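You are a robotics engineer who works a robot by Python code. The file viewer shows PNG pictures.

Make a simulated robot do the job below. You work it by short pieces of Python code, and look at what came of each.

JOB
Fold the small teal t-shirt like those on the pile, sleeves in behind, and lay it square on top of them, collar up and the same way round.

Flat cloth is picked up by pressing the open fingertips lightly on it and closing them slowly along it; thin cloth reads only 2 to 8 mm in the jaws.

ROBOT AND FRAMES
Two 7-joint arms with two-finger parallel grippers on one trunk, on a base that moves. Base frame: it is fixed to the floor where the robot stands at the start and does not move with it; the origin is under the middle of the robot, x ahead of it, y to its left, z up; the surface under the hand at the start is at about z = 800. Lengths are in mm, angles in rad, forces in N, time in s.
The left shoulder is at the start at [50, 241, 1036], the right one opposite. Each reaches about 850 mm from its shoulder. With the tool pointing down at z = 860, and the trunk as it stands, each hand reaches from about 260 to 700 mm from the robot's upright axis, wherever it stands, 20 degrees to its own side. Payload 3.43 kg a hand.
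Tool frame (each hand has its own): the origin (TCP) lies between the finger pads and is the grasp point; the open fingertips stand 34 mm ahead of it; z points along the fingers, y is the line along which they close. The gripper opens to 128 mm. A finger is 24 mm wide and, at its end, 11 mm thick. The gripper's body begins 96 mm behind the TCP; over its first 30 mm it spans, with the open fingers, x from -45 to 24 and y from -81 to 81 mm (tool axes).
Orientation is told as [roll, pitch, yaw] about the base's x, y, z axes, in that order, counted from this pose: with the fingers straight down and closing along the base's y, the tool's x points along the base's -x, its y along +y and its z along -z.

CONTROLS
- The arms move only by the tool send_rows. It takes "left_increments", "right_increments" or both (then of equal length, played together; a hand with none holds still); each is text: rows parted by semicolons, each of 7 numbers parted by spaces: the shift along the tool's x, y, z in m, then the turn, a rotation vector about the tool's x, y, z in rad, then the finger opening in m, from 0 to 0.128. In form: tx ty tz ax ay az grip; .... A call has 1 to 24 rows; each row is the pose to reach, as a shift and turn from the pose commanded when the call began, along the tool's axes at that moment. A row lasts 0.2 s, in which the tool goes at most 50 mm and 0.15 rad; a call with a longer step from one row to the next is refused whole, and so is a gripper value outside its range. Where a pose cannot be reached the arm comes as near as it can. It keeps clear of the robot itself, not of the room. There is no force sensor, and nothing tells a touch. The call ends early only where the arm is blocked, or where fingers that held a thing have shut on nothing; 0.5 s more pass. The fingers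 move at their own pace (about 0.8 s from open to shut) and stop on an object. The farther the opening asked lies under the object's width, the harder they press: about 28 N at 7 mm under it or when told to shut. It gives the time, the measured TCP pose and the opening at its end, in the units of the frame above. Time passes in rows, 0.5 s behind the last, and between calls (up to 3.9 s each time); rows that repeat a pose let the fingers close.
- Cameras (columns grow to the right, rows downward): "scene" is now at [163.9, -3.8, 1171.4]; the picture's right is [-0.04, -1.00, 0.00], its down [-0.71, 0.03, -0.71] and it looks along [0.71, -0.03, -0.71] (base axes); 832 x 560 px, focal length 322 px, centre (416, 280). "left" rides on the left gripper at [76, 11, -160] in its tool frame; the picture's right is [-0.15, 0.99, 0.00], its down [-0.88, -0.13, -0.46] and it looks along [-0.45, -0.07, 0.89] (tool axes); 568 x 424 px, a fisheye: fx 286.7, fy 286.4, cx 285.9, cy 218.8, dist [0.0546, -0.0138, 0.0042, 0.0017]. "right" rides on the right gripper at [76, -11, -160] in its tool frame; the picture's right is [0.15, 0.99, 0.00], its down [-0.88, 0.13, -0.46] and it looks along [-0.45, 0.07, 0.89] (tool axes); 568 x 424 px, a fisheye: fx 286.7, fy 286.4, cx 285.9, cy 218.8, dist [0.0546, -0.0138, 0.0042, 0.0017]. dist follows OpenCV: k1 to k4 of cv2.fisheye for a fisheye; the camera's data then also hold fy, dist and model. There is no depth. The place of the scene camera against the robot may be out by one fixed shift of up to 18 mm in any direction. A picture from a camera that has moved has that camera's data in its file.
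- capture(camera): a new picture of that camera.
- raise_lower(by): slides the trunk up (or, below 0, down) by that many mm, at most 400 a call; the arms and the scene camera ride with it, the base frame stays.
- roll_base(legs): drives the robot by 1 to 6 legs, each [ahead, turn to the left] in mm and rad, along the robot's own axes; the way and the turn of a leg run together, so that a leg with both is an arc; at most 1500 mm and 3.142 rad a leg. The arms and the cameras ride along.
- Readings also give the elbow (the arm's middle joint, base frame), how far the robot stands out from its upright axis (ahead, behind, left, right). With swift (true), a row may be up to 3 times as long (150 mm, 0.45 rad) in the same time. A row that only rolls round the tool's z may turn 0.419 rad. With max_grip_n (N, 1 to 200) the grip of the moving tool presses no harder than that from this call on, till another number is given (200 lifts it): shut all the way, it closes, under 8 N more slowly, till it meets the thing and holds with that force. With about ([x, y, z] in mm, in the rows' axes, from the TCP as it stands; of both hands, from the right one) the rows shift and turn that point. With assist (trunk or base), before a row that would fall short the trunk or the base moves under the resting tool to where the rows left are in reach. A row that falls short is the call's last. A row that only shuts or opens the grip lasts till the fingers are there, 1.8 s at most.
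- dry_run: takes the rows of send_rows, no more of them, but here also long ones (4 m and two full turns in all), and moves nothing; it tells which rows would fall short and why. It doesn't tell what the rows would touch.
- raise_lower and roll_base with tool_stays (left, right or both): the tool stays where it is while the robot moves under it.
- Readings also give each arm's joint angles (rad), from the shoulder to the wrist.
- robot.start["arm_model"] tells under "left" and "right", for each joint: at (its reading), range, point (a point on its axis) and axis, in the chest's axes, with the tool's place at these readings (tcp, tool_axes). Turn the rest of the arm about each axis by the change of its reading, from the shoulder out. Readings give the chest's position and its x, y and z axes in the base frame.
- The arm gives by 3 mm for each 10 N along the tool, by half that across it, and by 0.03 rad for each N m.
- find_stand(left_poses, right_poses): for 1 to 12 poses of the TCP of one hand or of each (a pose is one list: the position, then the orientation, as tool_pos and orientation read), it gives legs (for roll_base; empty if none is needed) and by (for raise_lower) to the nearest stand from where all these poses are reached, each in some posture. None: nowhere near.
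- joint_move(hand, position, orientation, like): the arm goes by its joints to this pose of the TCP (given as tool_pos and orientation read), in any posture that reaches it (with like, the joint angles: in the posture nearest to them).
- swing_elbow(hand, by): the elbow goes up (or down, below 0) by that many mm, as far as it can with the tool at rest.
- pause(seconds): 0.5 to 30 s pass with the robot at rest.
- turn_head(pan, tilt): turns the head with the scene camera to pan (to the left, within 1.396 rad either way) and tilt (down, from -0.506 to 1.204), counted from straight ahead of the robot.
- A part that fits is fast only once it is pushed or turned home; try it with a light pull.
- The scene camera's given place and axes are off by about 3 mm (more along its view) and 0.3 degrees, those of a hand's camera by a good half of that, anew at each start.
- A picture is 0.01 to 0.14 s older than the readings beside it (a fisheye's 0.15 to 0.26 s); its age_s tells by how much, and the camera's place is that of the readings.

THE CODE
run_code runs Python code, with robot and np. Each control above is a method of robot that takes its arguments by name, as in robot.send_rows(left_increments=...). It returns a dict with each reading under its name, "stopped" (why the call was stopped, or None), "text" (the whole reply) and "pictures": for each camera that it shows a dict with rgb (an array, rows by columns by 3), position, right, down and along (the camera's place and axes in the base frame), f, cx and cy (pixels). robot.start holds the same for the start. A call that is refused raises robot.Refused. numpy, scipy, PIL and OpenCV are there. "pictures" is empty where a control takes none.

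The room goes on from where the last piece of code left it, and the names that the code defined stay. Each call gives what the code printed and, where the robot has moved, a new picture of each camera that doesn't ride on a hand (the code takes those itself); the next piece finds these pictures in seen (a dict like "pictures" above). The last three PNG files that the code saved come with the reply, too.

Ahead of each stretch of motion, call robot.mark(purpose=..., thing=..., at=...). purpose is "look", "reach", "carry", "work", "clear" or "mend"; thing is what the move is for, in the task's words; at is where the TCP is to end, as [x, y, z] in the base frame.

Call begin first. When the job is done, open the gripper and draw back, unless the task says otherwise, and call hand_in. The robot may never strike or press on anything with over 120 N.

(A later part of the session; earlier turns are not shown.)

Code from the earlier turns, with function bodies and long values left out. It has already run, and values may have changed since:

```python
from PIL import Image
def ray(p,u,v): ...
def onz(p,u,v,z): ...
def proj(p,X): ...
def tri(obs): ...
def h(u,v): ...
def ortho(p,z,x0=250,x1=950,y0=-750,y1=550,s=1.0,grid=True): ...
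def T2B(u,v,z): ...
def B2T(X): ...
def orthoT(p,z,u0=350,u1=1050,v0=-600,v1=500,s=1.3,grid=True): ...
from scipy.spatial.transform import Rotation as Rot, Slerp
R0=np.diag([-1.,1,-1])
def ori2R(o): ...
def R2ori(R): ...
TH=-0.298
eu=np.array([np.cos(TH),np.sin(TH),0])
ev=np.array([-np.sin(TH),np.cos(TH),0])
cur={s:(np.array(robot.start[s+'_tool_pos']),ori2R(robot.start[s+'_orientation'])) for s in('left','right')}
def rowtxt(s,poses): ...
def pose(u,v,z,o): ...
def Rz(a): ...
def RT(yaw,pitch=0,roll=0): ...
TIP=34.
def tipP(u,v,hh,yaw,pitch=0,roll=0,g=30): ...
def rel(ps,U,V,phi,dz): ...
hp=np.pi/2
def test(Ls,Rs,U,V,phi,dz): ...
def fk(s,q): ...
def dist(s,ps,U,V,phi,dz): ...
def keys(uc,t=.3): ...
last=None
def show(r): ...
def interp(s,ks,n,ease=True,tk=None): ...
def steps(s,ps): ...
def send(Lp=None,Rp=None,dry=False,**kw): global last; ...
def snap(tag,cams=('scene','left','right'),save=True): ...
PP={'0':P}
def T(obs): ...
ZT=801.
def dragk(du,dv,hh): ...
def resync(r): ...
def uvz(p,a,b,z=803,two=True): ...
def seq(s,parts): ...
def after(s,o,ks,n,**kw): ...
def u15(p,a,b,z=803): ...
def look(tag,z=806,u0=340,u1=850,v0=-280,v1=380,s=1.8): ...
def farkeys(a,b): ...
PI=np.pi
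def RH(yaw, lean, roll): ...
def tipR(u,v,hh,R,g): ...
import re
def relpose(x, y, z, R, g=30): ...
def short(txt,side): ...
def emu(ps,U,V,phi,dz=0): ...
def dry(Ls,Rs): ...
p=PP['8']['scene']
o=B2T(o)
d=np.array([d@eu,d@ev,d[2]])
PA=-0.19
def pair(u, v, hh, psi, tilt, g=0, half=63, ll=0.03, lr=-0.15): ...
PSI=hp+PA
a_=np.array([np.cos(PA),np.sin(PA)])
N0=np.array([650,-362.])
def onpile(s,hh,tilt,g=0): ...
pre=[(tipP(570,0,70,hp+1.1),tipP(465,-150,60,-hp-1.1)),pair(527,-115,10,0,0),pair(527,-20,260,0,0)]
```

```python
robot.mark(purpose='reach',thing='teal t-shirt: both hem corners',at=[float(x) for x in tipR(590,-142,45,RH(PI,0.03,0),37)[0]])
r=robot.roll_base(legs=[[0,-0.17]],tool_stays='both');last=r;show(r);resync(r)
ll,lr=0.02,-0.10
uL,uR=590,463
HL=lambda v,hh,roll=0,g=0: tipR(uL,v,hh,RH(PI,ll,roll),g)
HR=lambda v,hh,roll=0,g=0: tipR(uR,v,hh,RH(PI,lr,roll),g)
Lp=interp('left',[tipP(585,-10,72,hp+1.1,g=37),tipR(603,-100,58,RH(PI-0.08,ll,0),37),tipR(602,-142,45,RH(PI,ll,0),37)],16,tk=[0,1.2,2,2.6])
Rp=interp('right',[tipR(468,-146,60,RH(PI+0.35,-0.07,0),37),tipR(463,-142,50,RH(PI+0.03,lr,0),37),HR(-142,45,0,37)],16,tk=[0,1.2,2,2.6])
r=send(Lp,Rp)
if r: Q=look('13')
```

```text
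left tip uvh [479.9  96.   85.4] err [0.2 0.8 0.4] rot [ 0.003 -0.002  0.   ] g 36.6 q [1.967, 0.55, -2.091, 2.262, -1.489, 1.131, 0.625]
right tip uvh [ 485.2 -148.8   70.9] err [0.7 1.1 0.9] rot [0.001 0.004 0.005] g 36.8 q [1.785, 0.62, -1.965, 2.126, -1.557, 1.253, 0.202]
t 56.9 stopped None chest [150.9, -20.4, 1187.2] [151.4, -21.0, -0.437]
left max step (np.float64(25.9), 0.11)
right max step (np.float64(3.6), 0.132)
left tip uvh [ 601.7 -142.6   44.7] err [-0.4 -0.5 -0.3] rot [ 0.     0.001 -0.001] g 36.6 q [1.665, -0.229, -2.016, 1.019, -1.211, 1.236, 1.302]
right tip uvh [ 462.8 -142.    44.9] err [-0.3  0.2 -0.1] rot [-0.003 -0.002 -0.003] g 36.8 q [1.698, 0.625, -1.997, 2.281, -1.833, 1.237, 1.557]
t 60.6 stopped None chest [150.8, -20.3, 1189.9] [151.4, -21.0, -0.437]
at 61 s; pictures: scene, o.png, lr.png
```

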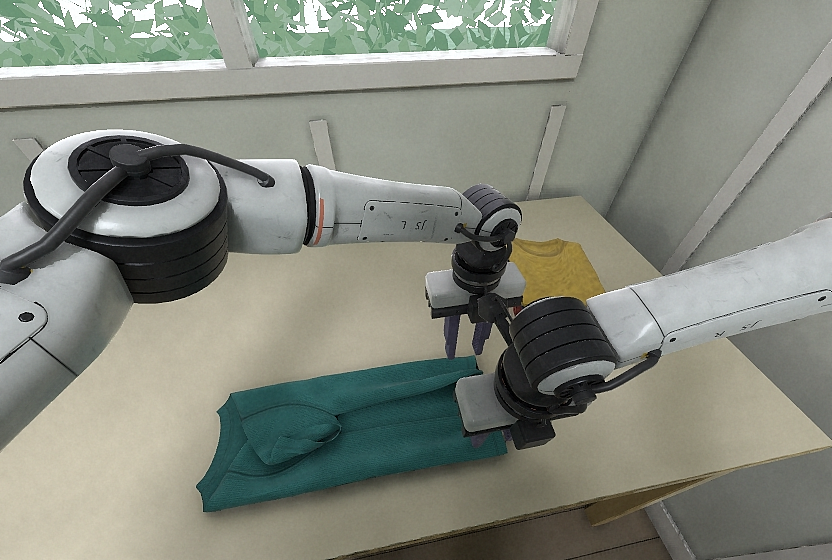

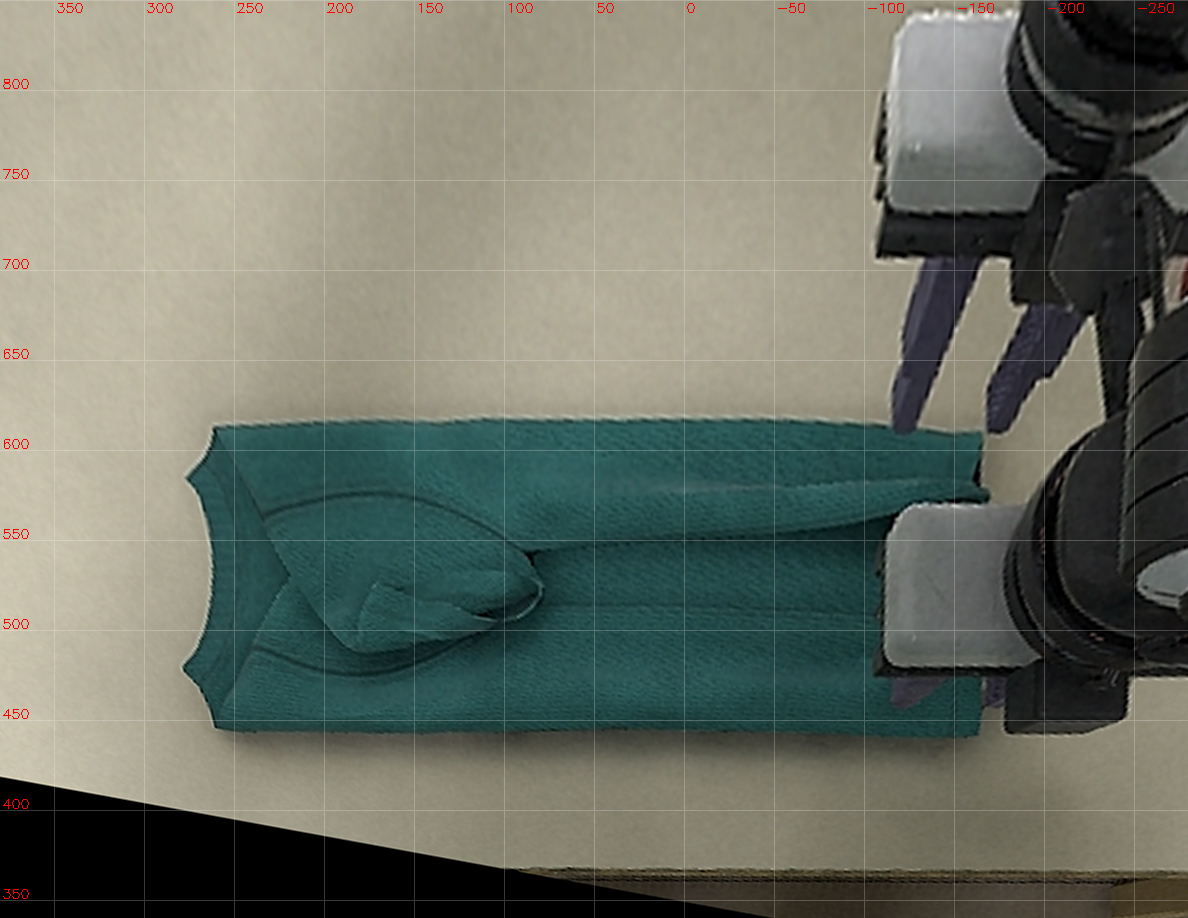

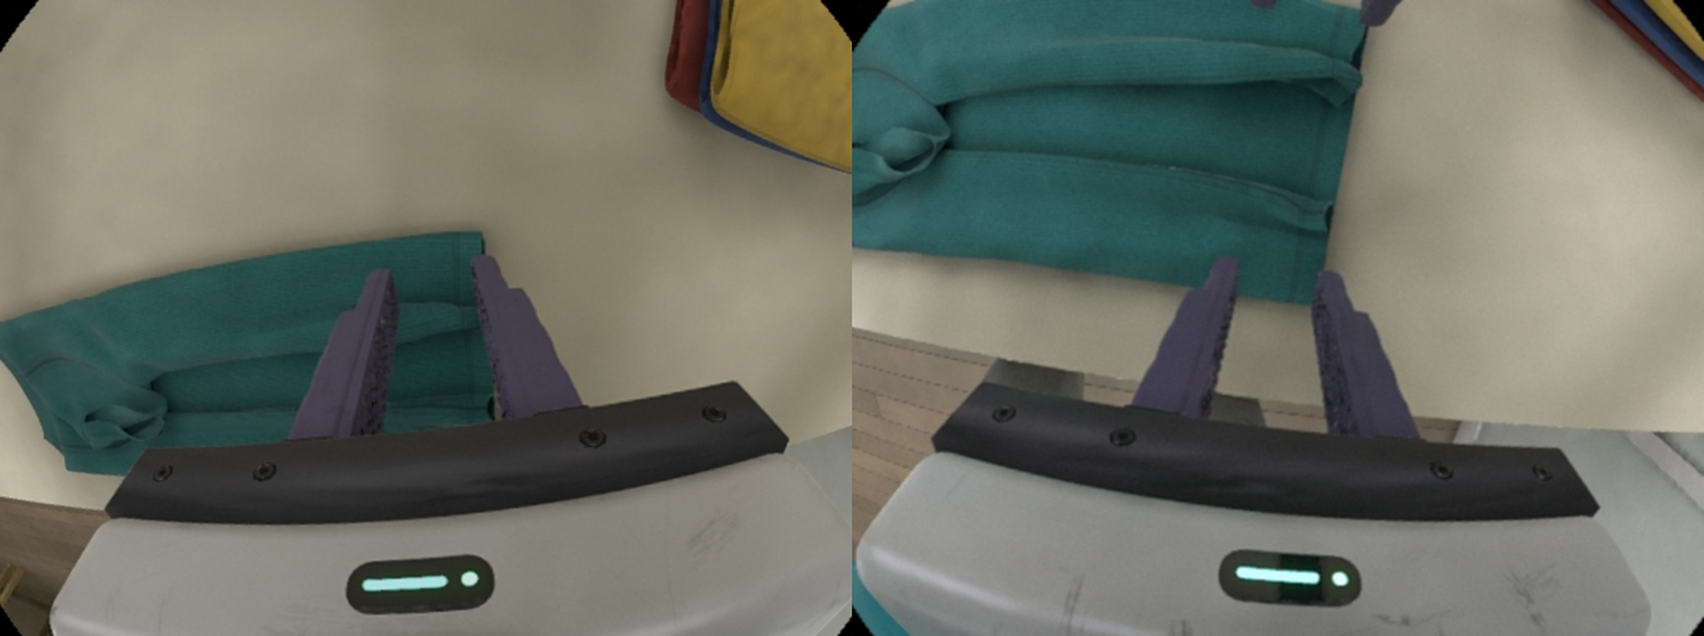

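```python
def t15(obs): 
    X,e=tri([(p,(a+.5)/1.5-.5,(b+.5)/1.5-.5) for p,a,b in obs]);return B2T(X).round(1),e
print('far corner',u15(Q['left'],483,232,807),'near corner',u15(Q['right'],1313-852,305,807),'hem mid',u15(Q['right'],1343-852,165,803))
print('near flap corner',t15([(Q['left'],491,400),(Q['right'],1332-852,205)]))
print('sleeve low',t15([(Q['left'],167,418),(Q['right'],950-852,135)]))
Image.fromarray(np.hstack([orthoT(Q['left'],807,u0=420,u1=680,v0=-220,v1=40,s=3),orthoT(Q['right'],807,u0=420,u1=680,v0=-220,v1=40,s=3)])).save('o.png')
```

```text
far corner [ 614.  -174.8] near corner [ 442.8 -163.3] hem mid [ 524.7 -167.3]
near flap corner (array([ 501.7, -166.6,  810.9]), [2.9, 2.9])
sleeve low (array([525.4,  59. , 827.2]), [0.0, 0.0])
at 61 s; pictures: o.png
```

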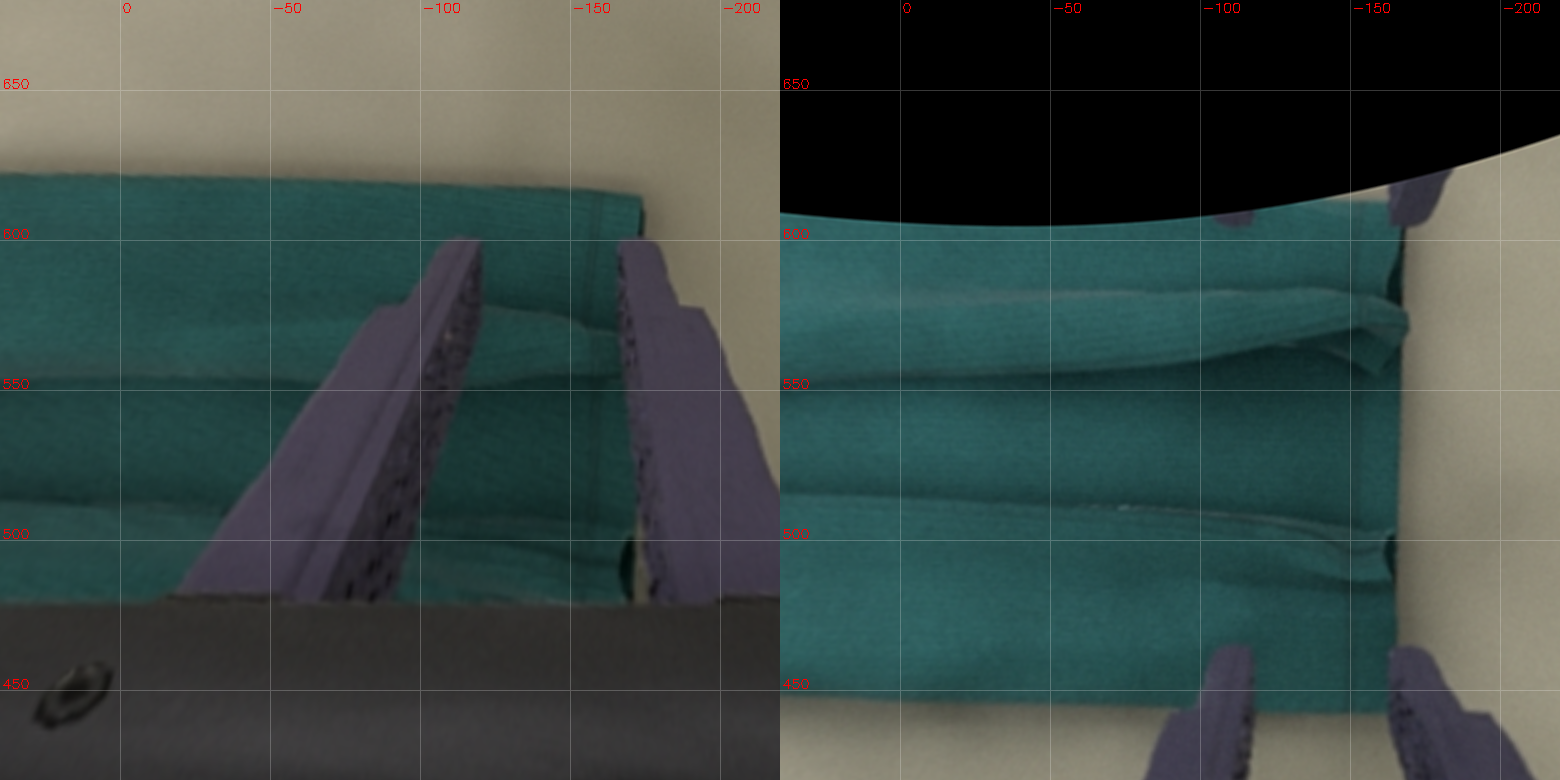

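```python
uL,uR=590,464
vL_,vR_=-144,-139
aL=interp('left',[tipR(601,vL_,18,RH(PI,ll,0),37),tipR(592,vL_,8,RH(PI,ll,0),37),HL(vL_,1.2,0,37)],8,tk=[0,1,1.7,2.4])
aR=interp('right',[HR(vR_,18,0,37),HR(vR_,8,0,37),HR(vR_,2.0,0,37)],8,tk=[0,1,1.7,2.4])
robot.mark(purpose='reach',thing='teal t-shirt: both hem corners',at=[float(x) for x in aL[-1][0]])
r=send(aL,aR)
Q=snap('14',save=False)
Image.fromarray(np.hstack([Q['left']['rgb'],Q['right']['rgb']])).resize((1704,636),Image.LANCZOS).save('lr0.png')
ez_=[r[s+'_tool_pos'][2]-cur[s][0][2] for s in('left','right')]
if min(ez_)>1.5 and max(ez_)<4.5:
    gs=[33,29,26,22,19,15,12,6,0,0]
    cL=[HL(vL_+0.3*i,1.2,0,g) for i,g in enumerate(gs,1)];cR=[HR(vR_-0.2*i,2.0,0,g) for i,g in enumerate(gs,1)]
    robot.mark(purpose='work',thing='teal t-shirt: pinch both hem corners',at=[float(x) for x in cL[-1][0]])
    r=send(cL,cR)
    Q=look('15')
```

```text
left max step (np.float64(8.6), 0.0)
right max step (np.float64(8.6), 0.0)
left tip uvh [ 591.2 -144.2    3.9] err [ 0.9 -0.4  2.7] rot [-0.003 -0.003 -0.001] g 36.6 q [1.593, -0.248, -2.061, 1.019, -1.255, 1.168, 1.333]
right tip uvh [ 464.1 -139.1    4. ] err [-0.1  0.   2. ] rot [-0.003 -0.004 -0.003] g 36.8 q [1.597, 0.592, -2.046, 2.225, -1.958, 1.197, 1.583]
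t 62.4 stopped None chest [150.4, -20.2, 1189.9] [151.4, -21.1, -0.437]
left max step (np.float64(0.3), 0.0)
right max step (np.float64(0.2), 0.0)
left tip uvh [ 590.2 -142.1    4. ] err [-0.1 -1.1  2.8] rot [-0.002 -0.    -0.003] g 6.2 q [1.597, -0.241, -2.061, 1.03, -1.255, 1.168, 1.333]
right tip uvh [ 463.8 -140.4    4.3] err [-0.2  0.7  2.3] rot [-0.004 -0.006 -0.001] g 6.2 q [1.599, 0.597, -2.046, 2.229, -1.96, 1.199, 1.58]
t 71.4 stopped None chest [150.2, -20.1, 1189.7] [151.4, -21.0, -0.437]
at 72 s; pictures: scene, lr0.png, o.png, lr.png
```

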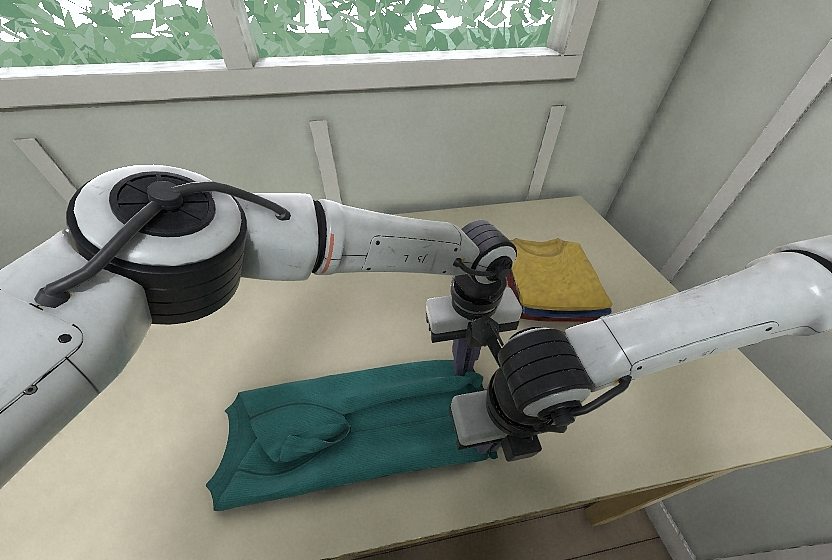

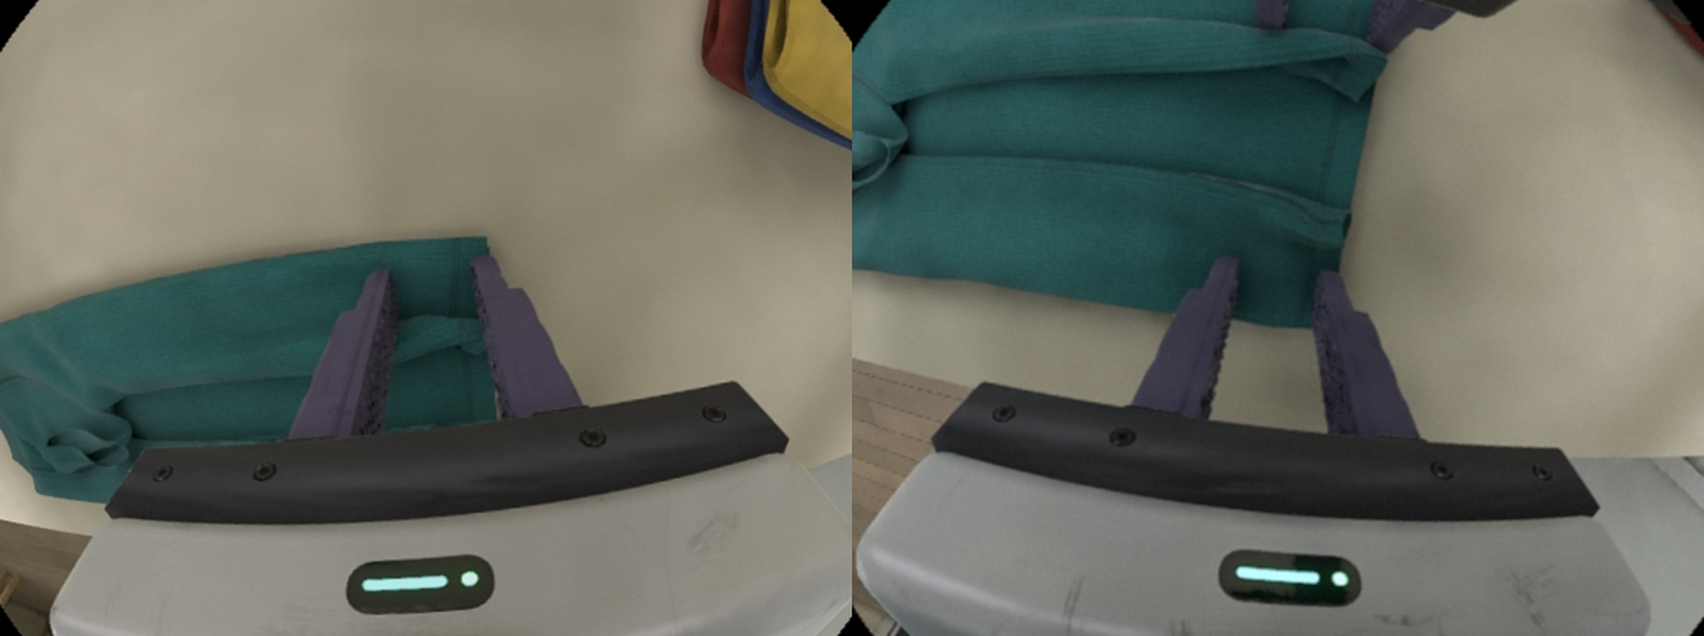

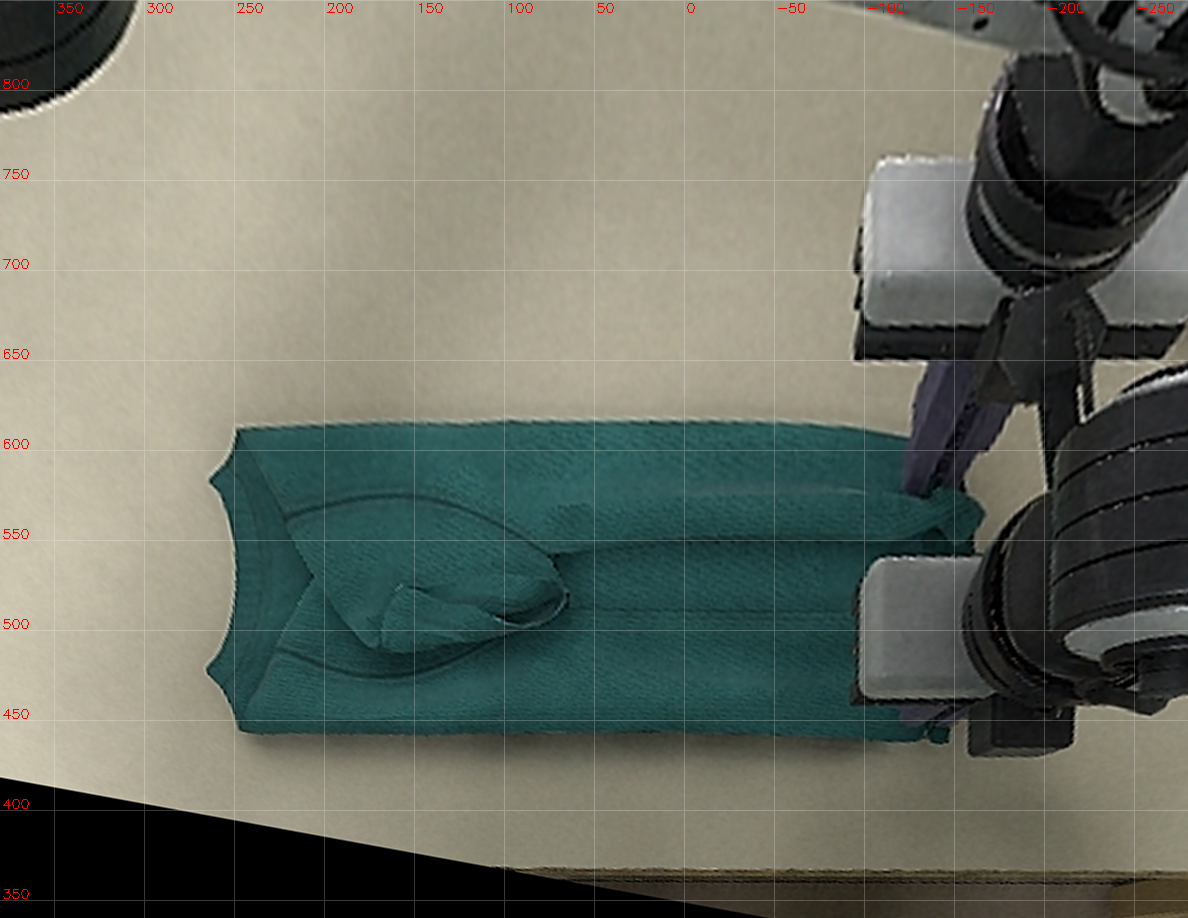

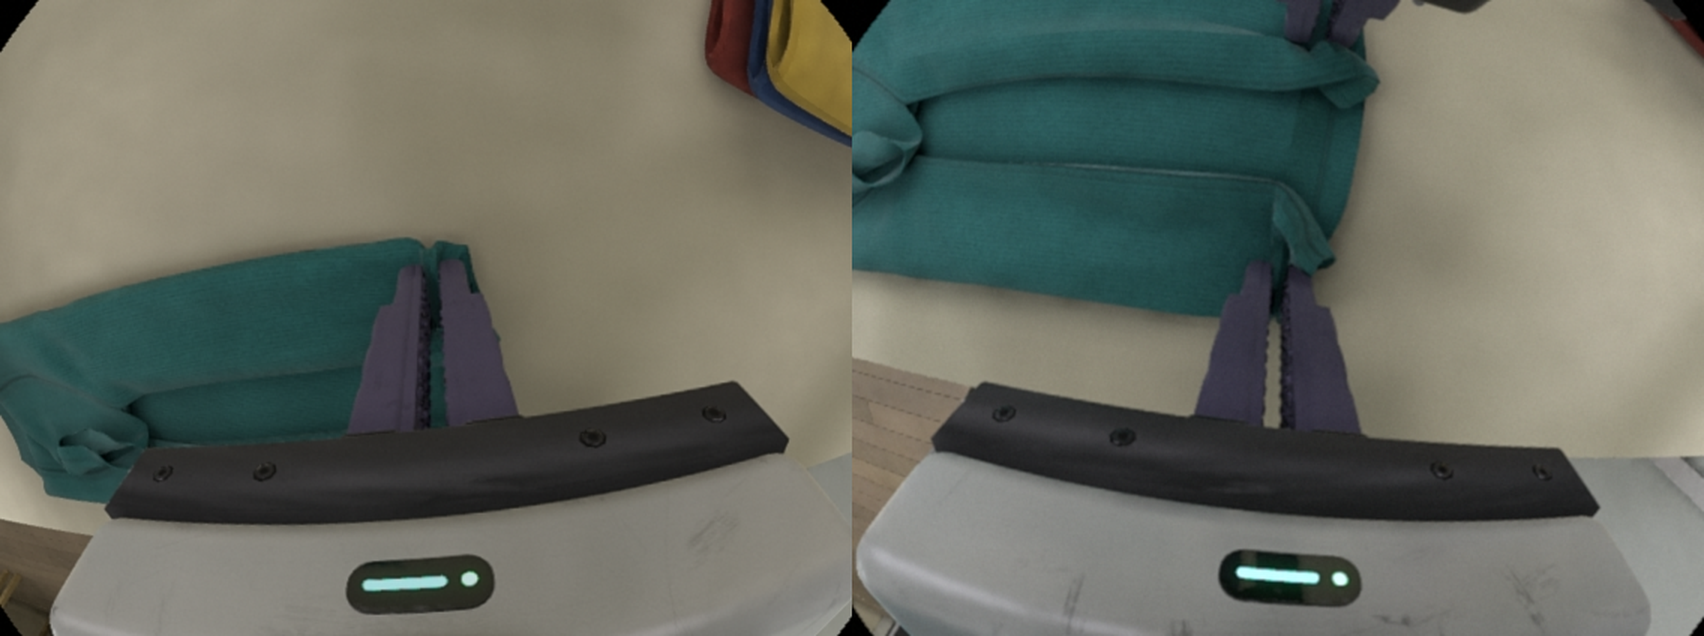

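```python
path=[(-150,14,-0.02),(-182,55,-.12),(-202,110,-.2),(-205,160,-.22)]
robot.mark(purpose='work',thing='teal t-shirt: fold the hem up to the shoulders',at=[float(x) for x in HL(*path[-1])[0]])
r=send(interp('left',[HL(*p) for p in path],14,tk=[0,.5,1.6,2.7,3.7]),interp('right',[HR(*p) for p in path],14,tk=[0,.5,1.6,2.7,3.7]))
if r: Q=look('16')
```

```text
left max step (np.float64(18.2), 0.03)
right max step (np.float64(18.2), 0.03)
left tip uvh [ 590.5 -205.2  160.2] err [ 0.5 -0.4  0.2] rot [ 0.     0.001 -0.001] g 3.5 q [1.822, -0.182, -1.813, 1.084, -1.141, 1.23, 1.332]
right tip uvh [ 463.7 -204.7  160. ] err [-0.1  0.3 -0. ] rot [ 0.002  0.003 -0.005] g 3.5 q [2.005, 0.681, -1.869, 2.306, -1.459, 1.539, 1.415]
t 75.2 stopped None chest [150.8, -20.5, 1186.3] [151.4, -21.0, -0.437]
at 75 s; pictures: scene, o.png, lr.png
```

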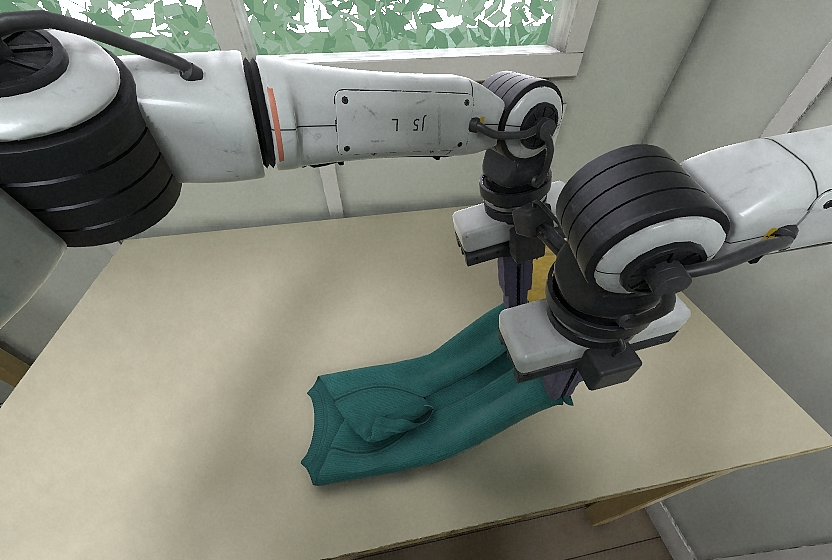

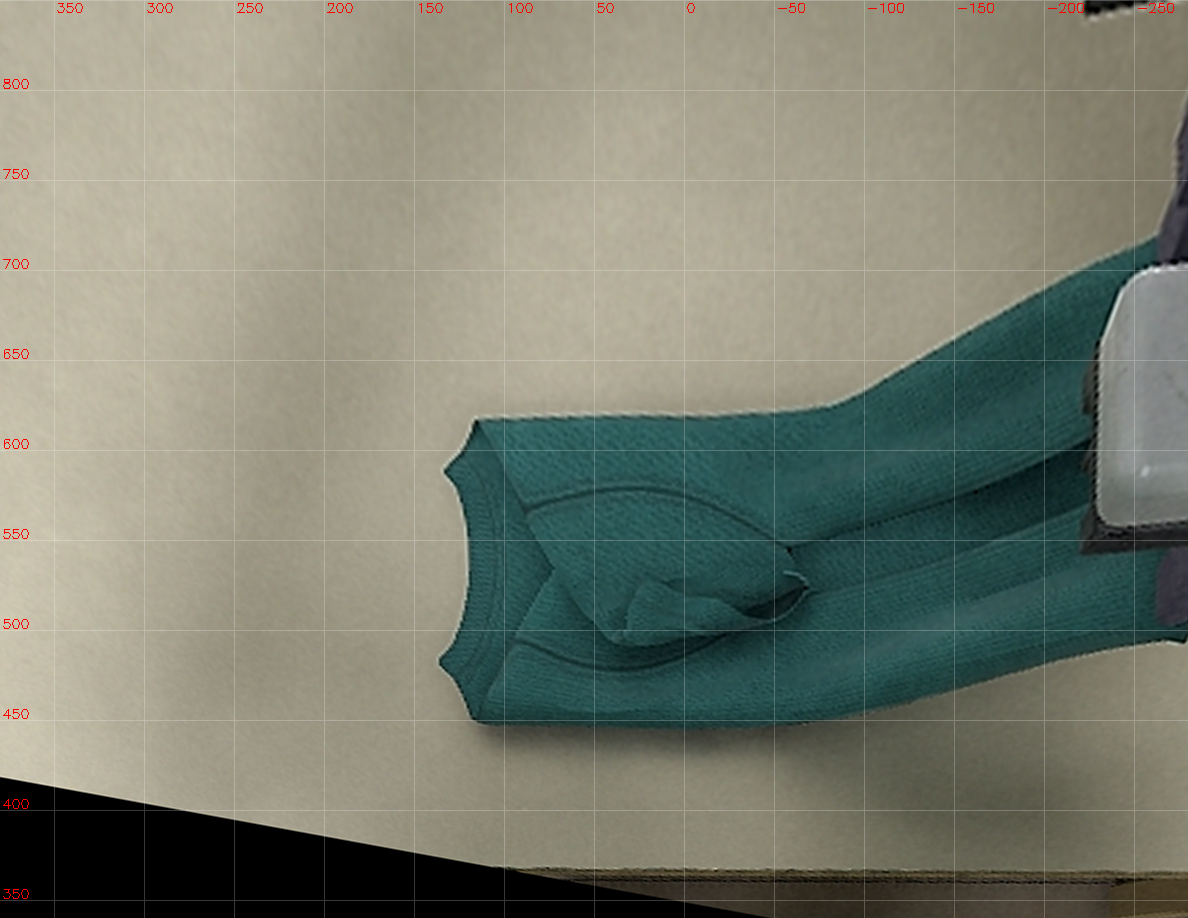

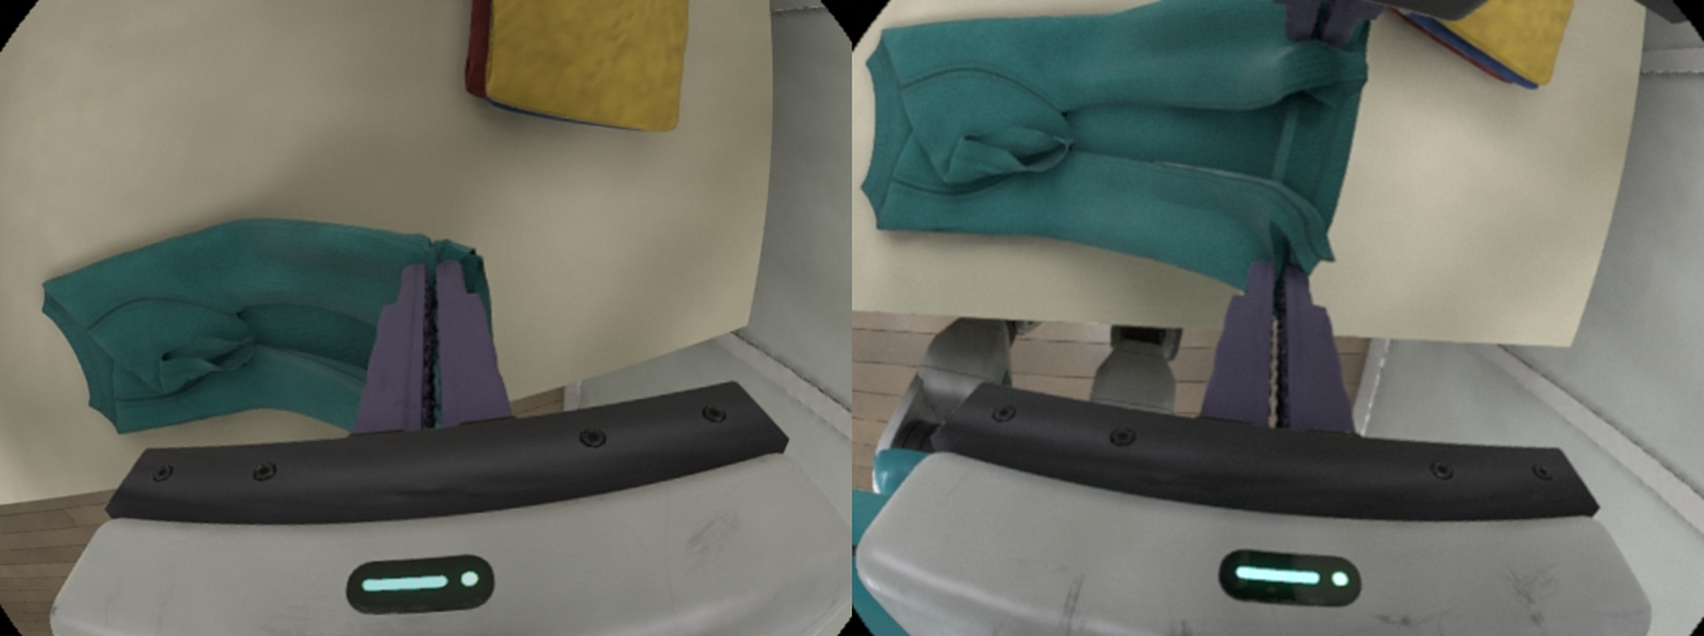

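```python
print('corners',u15(Q['right'],884-852,29,806),u15(Q['right'],879-852,229,806),u15(Q['left'],45,283,806),u15(Q['left'],119,433,806))
uL,uR=593,467
path=[(-160,174,-.2),(-105,176,-.2),(-40,157,-.22),(18,116,-.24),(52,68,-.25),(68,30,-.25)]
sweep=[(90,24,-.12,22),(115,21,0,22),(140,21,0.08,22),(150,60,0.12,30)]
print(dry([HL(*p) for p in path+sweep],[HR(*p) for p in path+sweep]))
robot.mark(purpose='work',thing='teal t-shirt: fold the hem up to the shoulders',at=[float(x) for x in HL(*path[-1])[0]])
r=send(interp('left',[HL(*p) for p in path],22),interp('right',[HR(*p) for p in path],22))
if r: Q=look('17',z=812)
```

```text
corners [620.3 111. ] [452.6 112.6] [619.4 106.2] [450.9 111.1]
ok
left max step (np.float64(20.3), 0.006)
right max step (np.float64(20.3), 0.006)
left tip uvh [592.9  68.3  29.6] err [-0.1  0.3 -0.3] rot [ 0.003 -0.003 -0.001] g 3.5 q [1.735, 0.649, -2.091, 1.866, -1.463, 0.902, 1.264]
right tip uvh [467.2  68.4  30.1] err [0.2 0.2 0.1] rot [ 0.004 -0.004  0.001] g 3.5 q [1.562, -0.3, -1.868, 1.58, -1.642, 1.536, 1.738]
t 80.6 stopped None chest [150.8, -20.6, 1187.1] [151.4, -21.1, -0.437]
at 81 s; pictures: scene, o.png, lr.png
```

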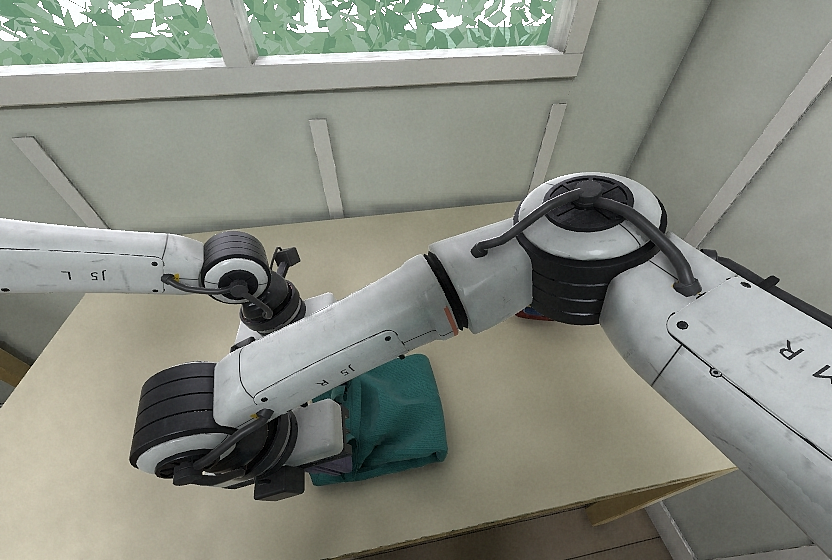

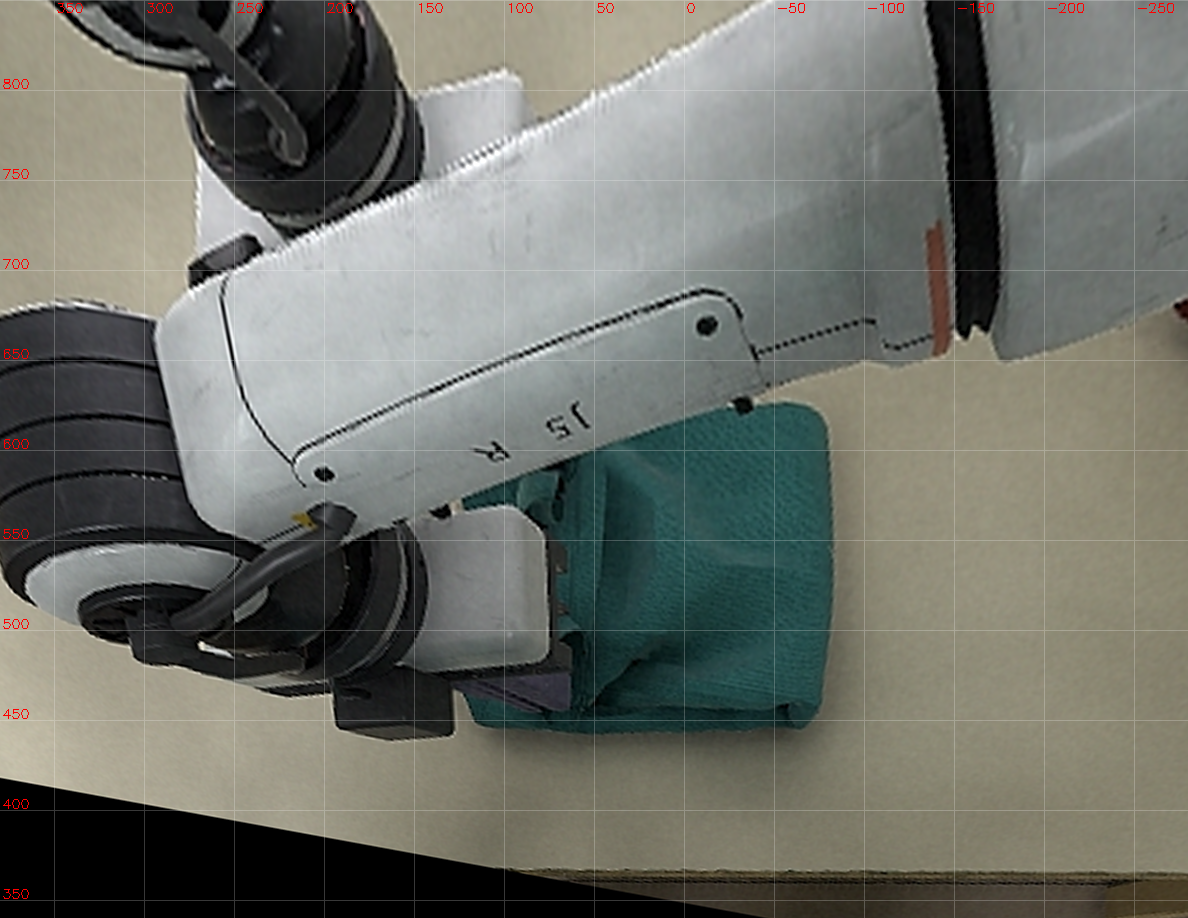

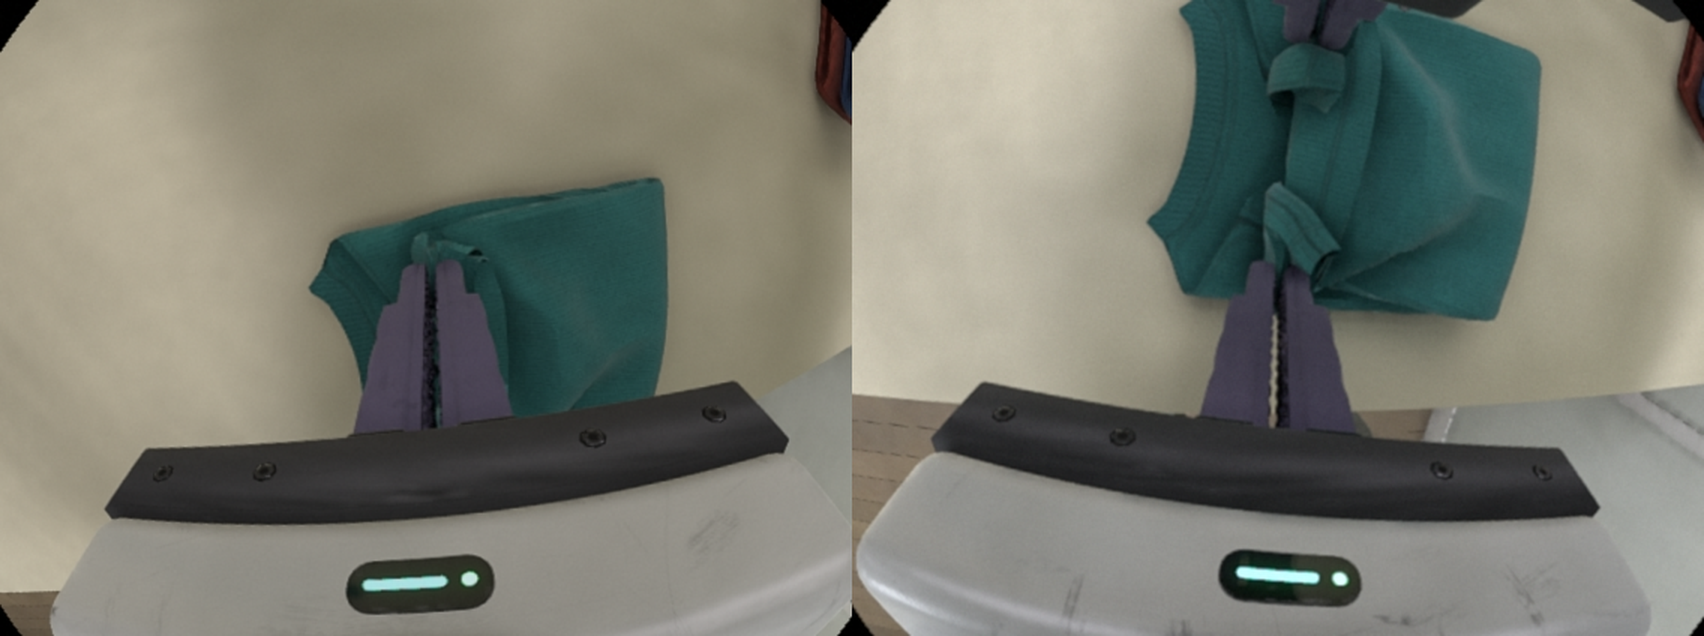

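```python
Lq,Rq,Sq=Q['left'],Q['right'],Q['scene']
print('neckF',t15([(Lq,309,288),(Rq,1180-852,10)]),'neckN',u15(Rq,1147-852,222,804))
print('fold far',t15([(Lq,661,180),(Rq,1540-852,57)]))
print('fold near',T([(Rq,(1496-852)/1.5,319/1.5),(Sq,446,460)]),u15(Rq,1496-852,319,806))
print('bulge',t15([(Lq,640,340),(Rq,1478-852,190)]))
Image.fromarray(Rq['rgb'][0:240,180:480]).resize((1350,1080),Image.BICUBIC).save('z.png')
Image.fromarray(Sq['rgb'][340:500,290:470]).resize((1080,960),Image.BICUBIC).save('z2.png')
```

```text
neckF (array([595.2, 128.7, 797.9]), [1.7, 1.7]) neckN [487.8 134.1]
fold far (array([624.1, -77.4, 821.1]), [2.4, 2.4])
fold near (array([448.9, -73. , 827.3]), [8.3, 8.3]) [ 447.7 -102.4]
bulge (array([531.1, -47.2, 832.3]), [10.4, 10.4])
at 81 s; pictures: z.png, z2.png
```

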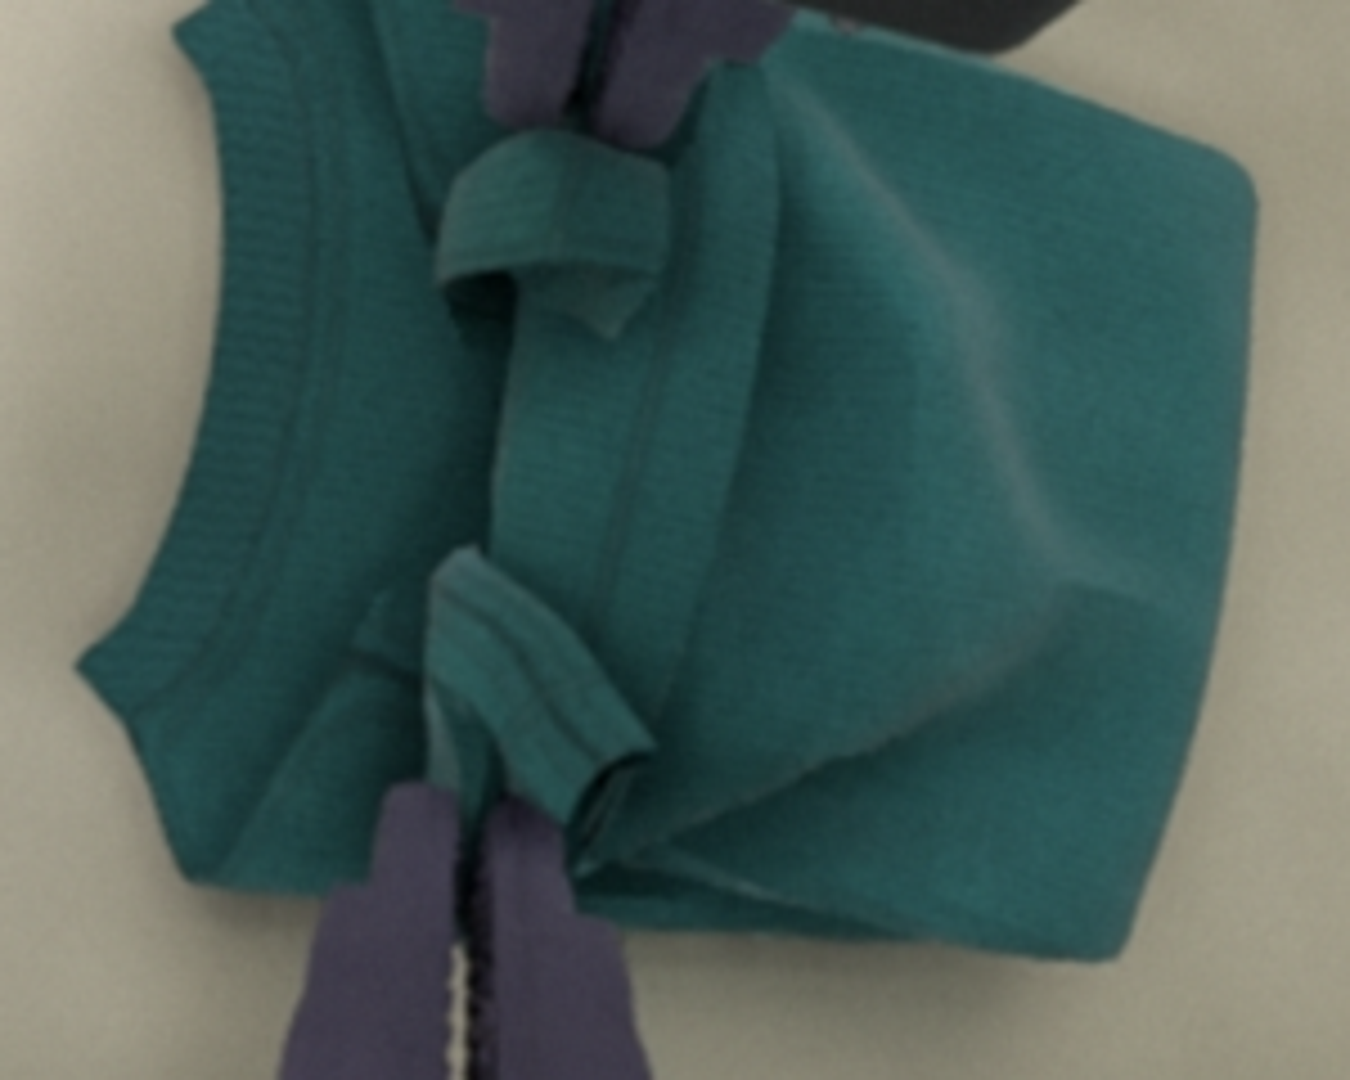

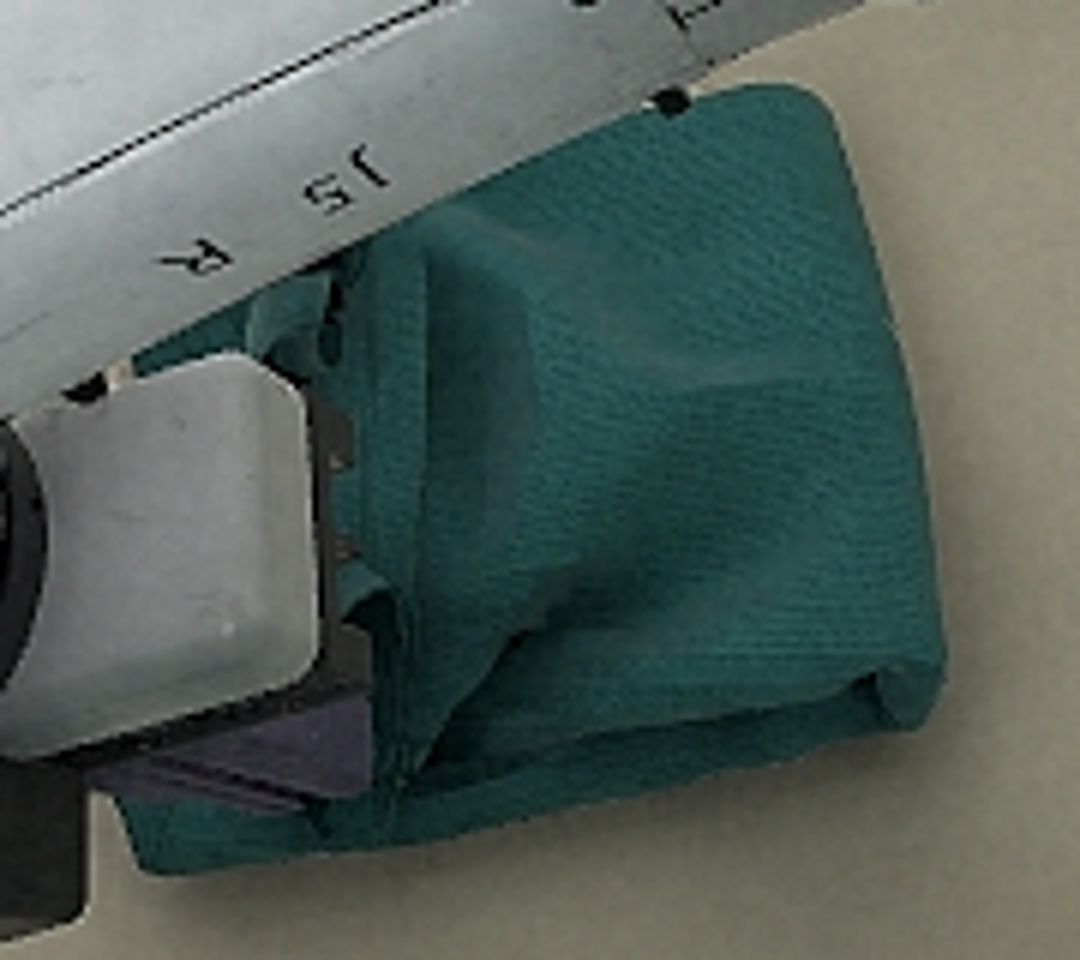

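```python
o=[(67,29,-.25,14),(66,27,-.24,24),(66,24,-.22,24)]
sw=[(88,18,-.12,24),(112,14,0,24),(136,14,0.06,24),(138,45,0.06,30),(70,95,0,40),(-20,95,0,40)]
tks=[0,1,2,2.9,3.9,5.2,6.6]
Lp=after('left',[HL(*p) for p in o],[HL(*p) for p in sw],21,tk=tks)
Rp=after('right',[HR(*p) for p in o],[HR(*p) for p in sw],21,tk=tks)
robot.mark(purpose='clear',thing='teal t-shirt: let go of the hem and smooth it',at=[float(x) for x in Lp[-1][0]])
r=send(Lp,Rp)
if r: Q=look('18',z=815)
```

```text
left max step (np.float64(29.0), 0.043)
right max step (np.float64(29.0), 0.043)
left tip uvh [592.1 -20.   94.9] err [-0.8  0.1 -0.1] rot [ 0.006  0.001 -0.004] g 38.4 q [1.843, 0.195, -1.984, 1.574, -1.264, 1.232, 1.403]
right tip uvh [467.  -19.9  94.7] err [-0.1 -0.1 -0.3] rot [ 0.004 -0.002  0.002] g 39.6 q [1.651, 0.239, -1.717, 2.094, -1.67, 1.433, 1.721]
t 86.2 stopped None chest [150.9, -20.4, 1187.5] [151.4, -21.0, -0.437]
at 86 s; pictures: scene, o.png, lr.png
```

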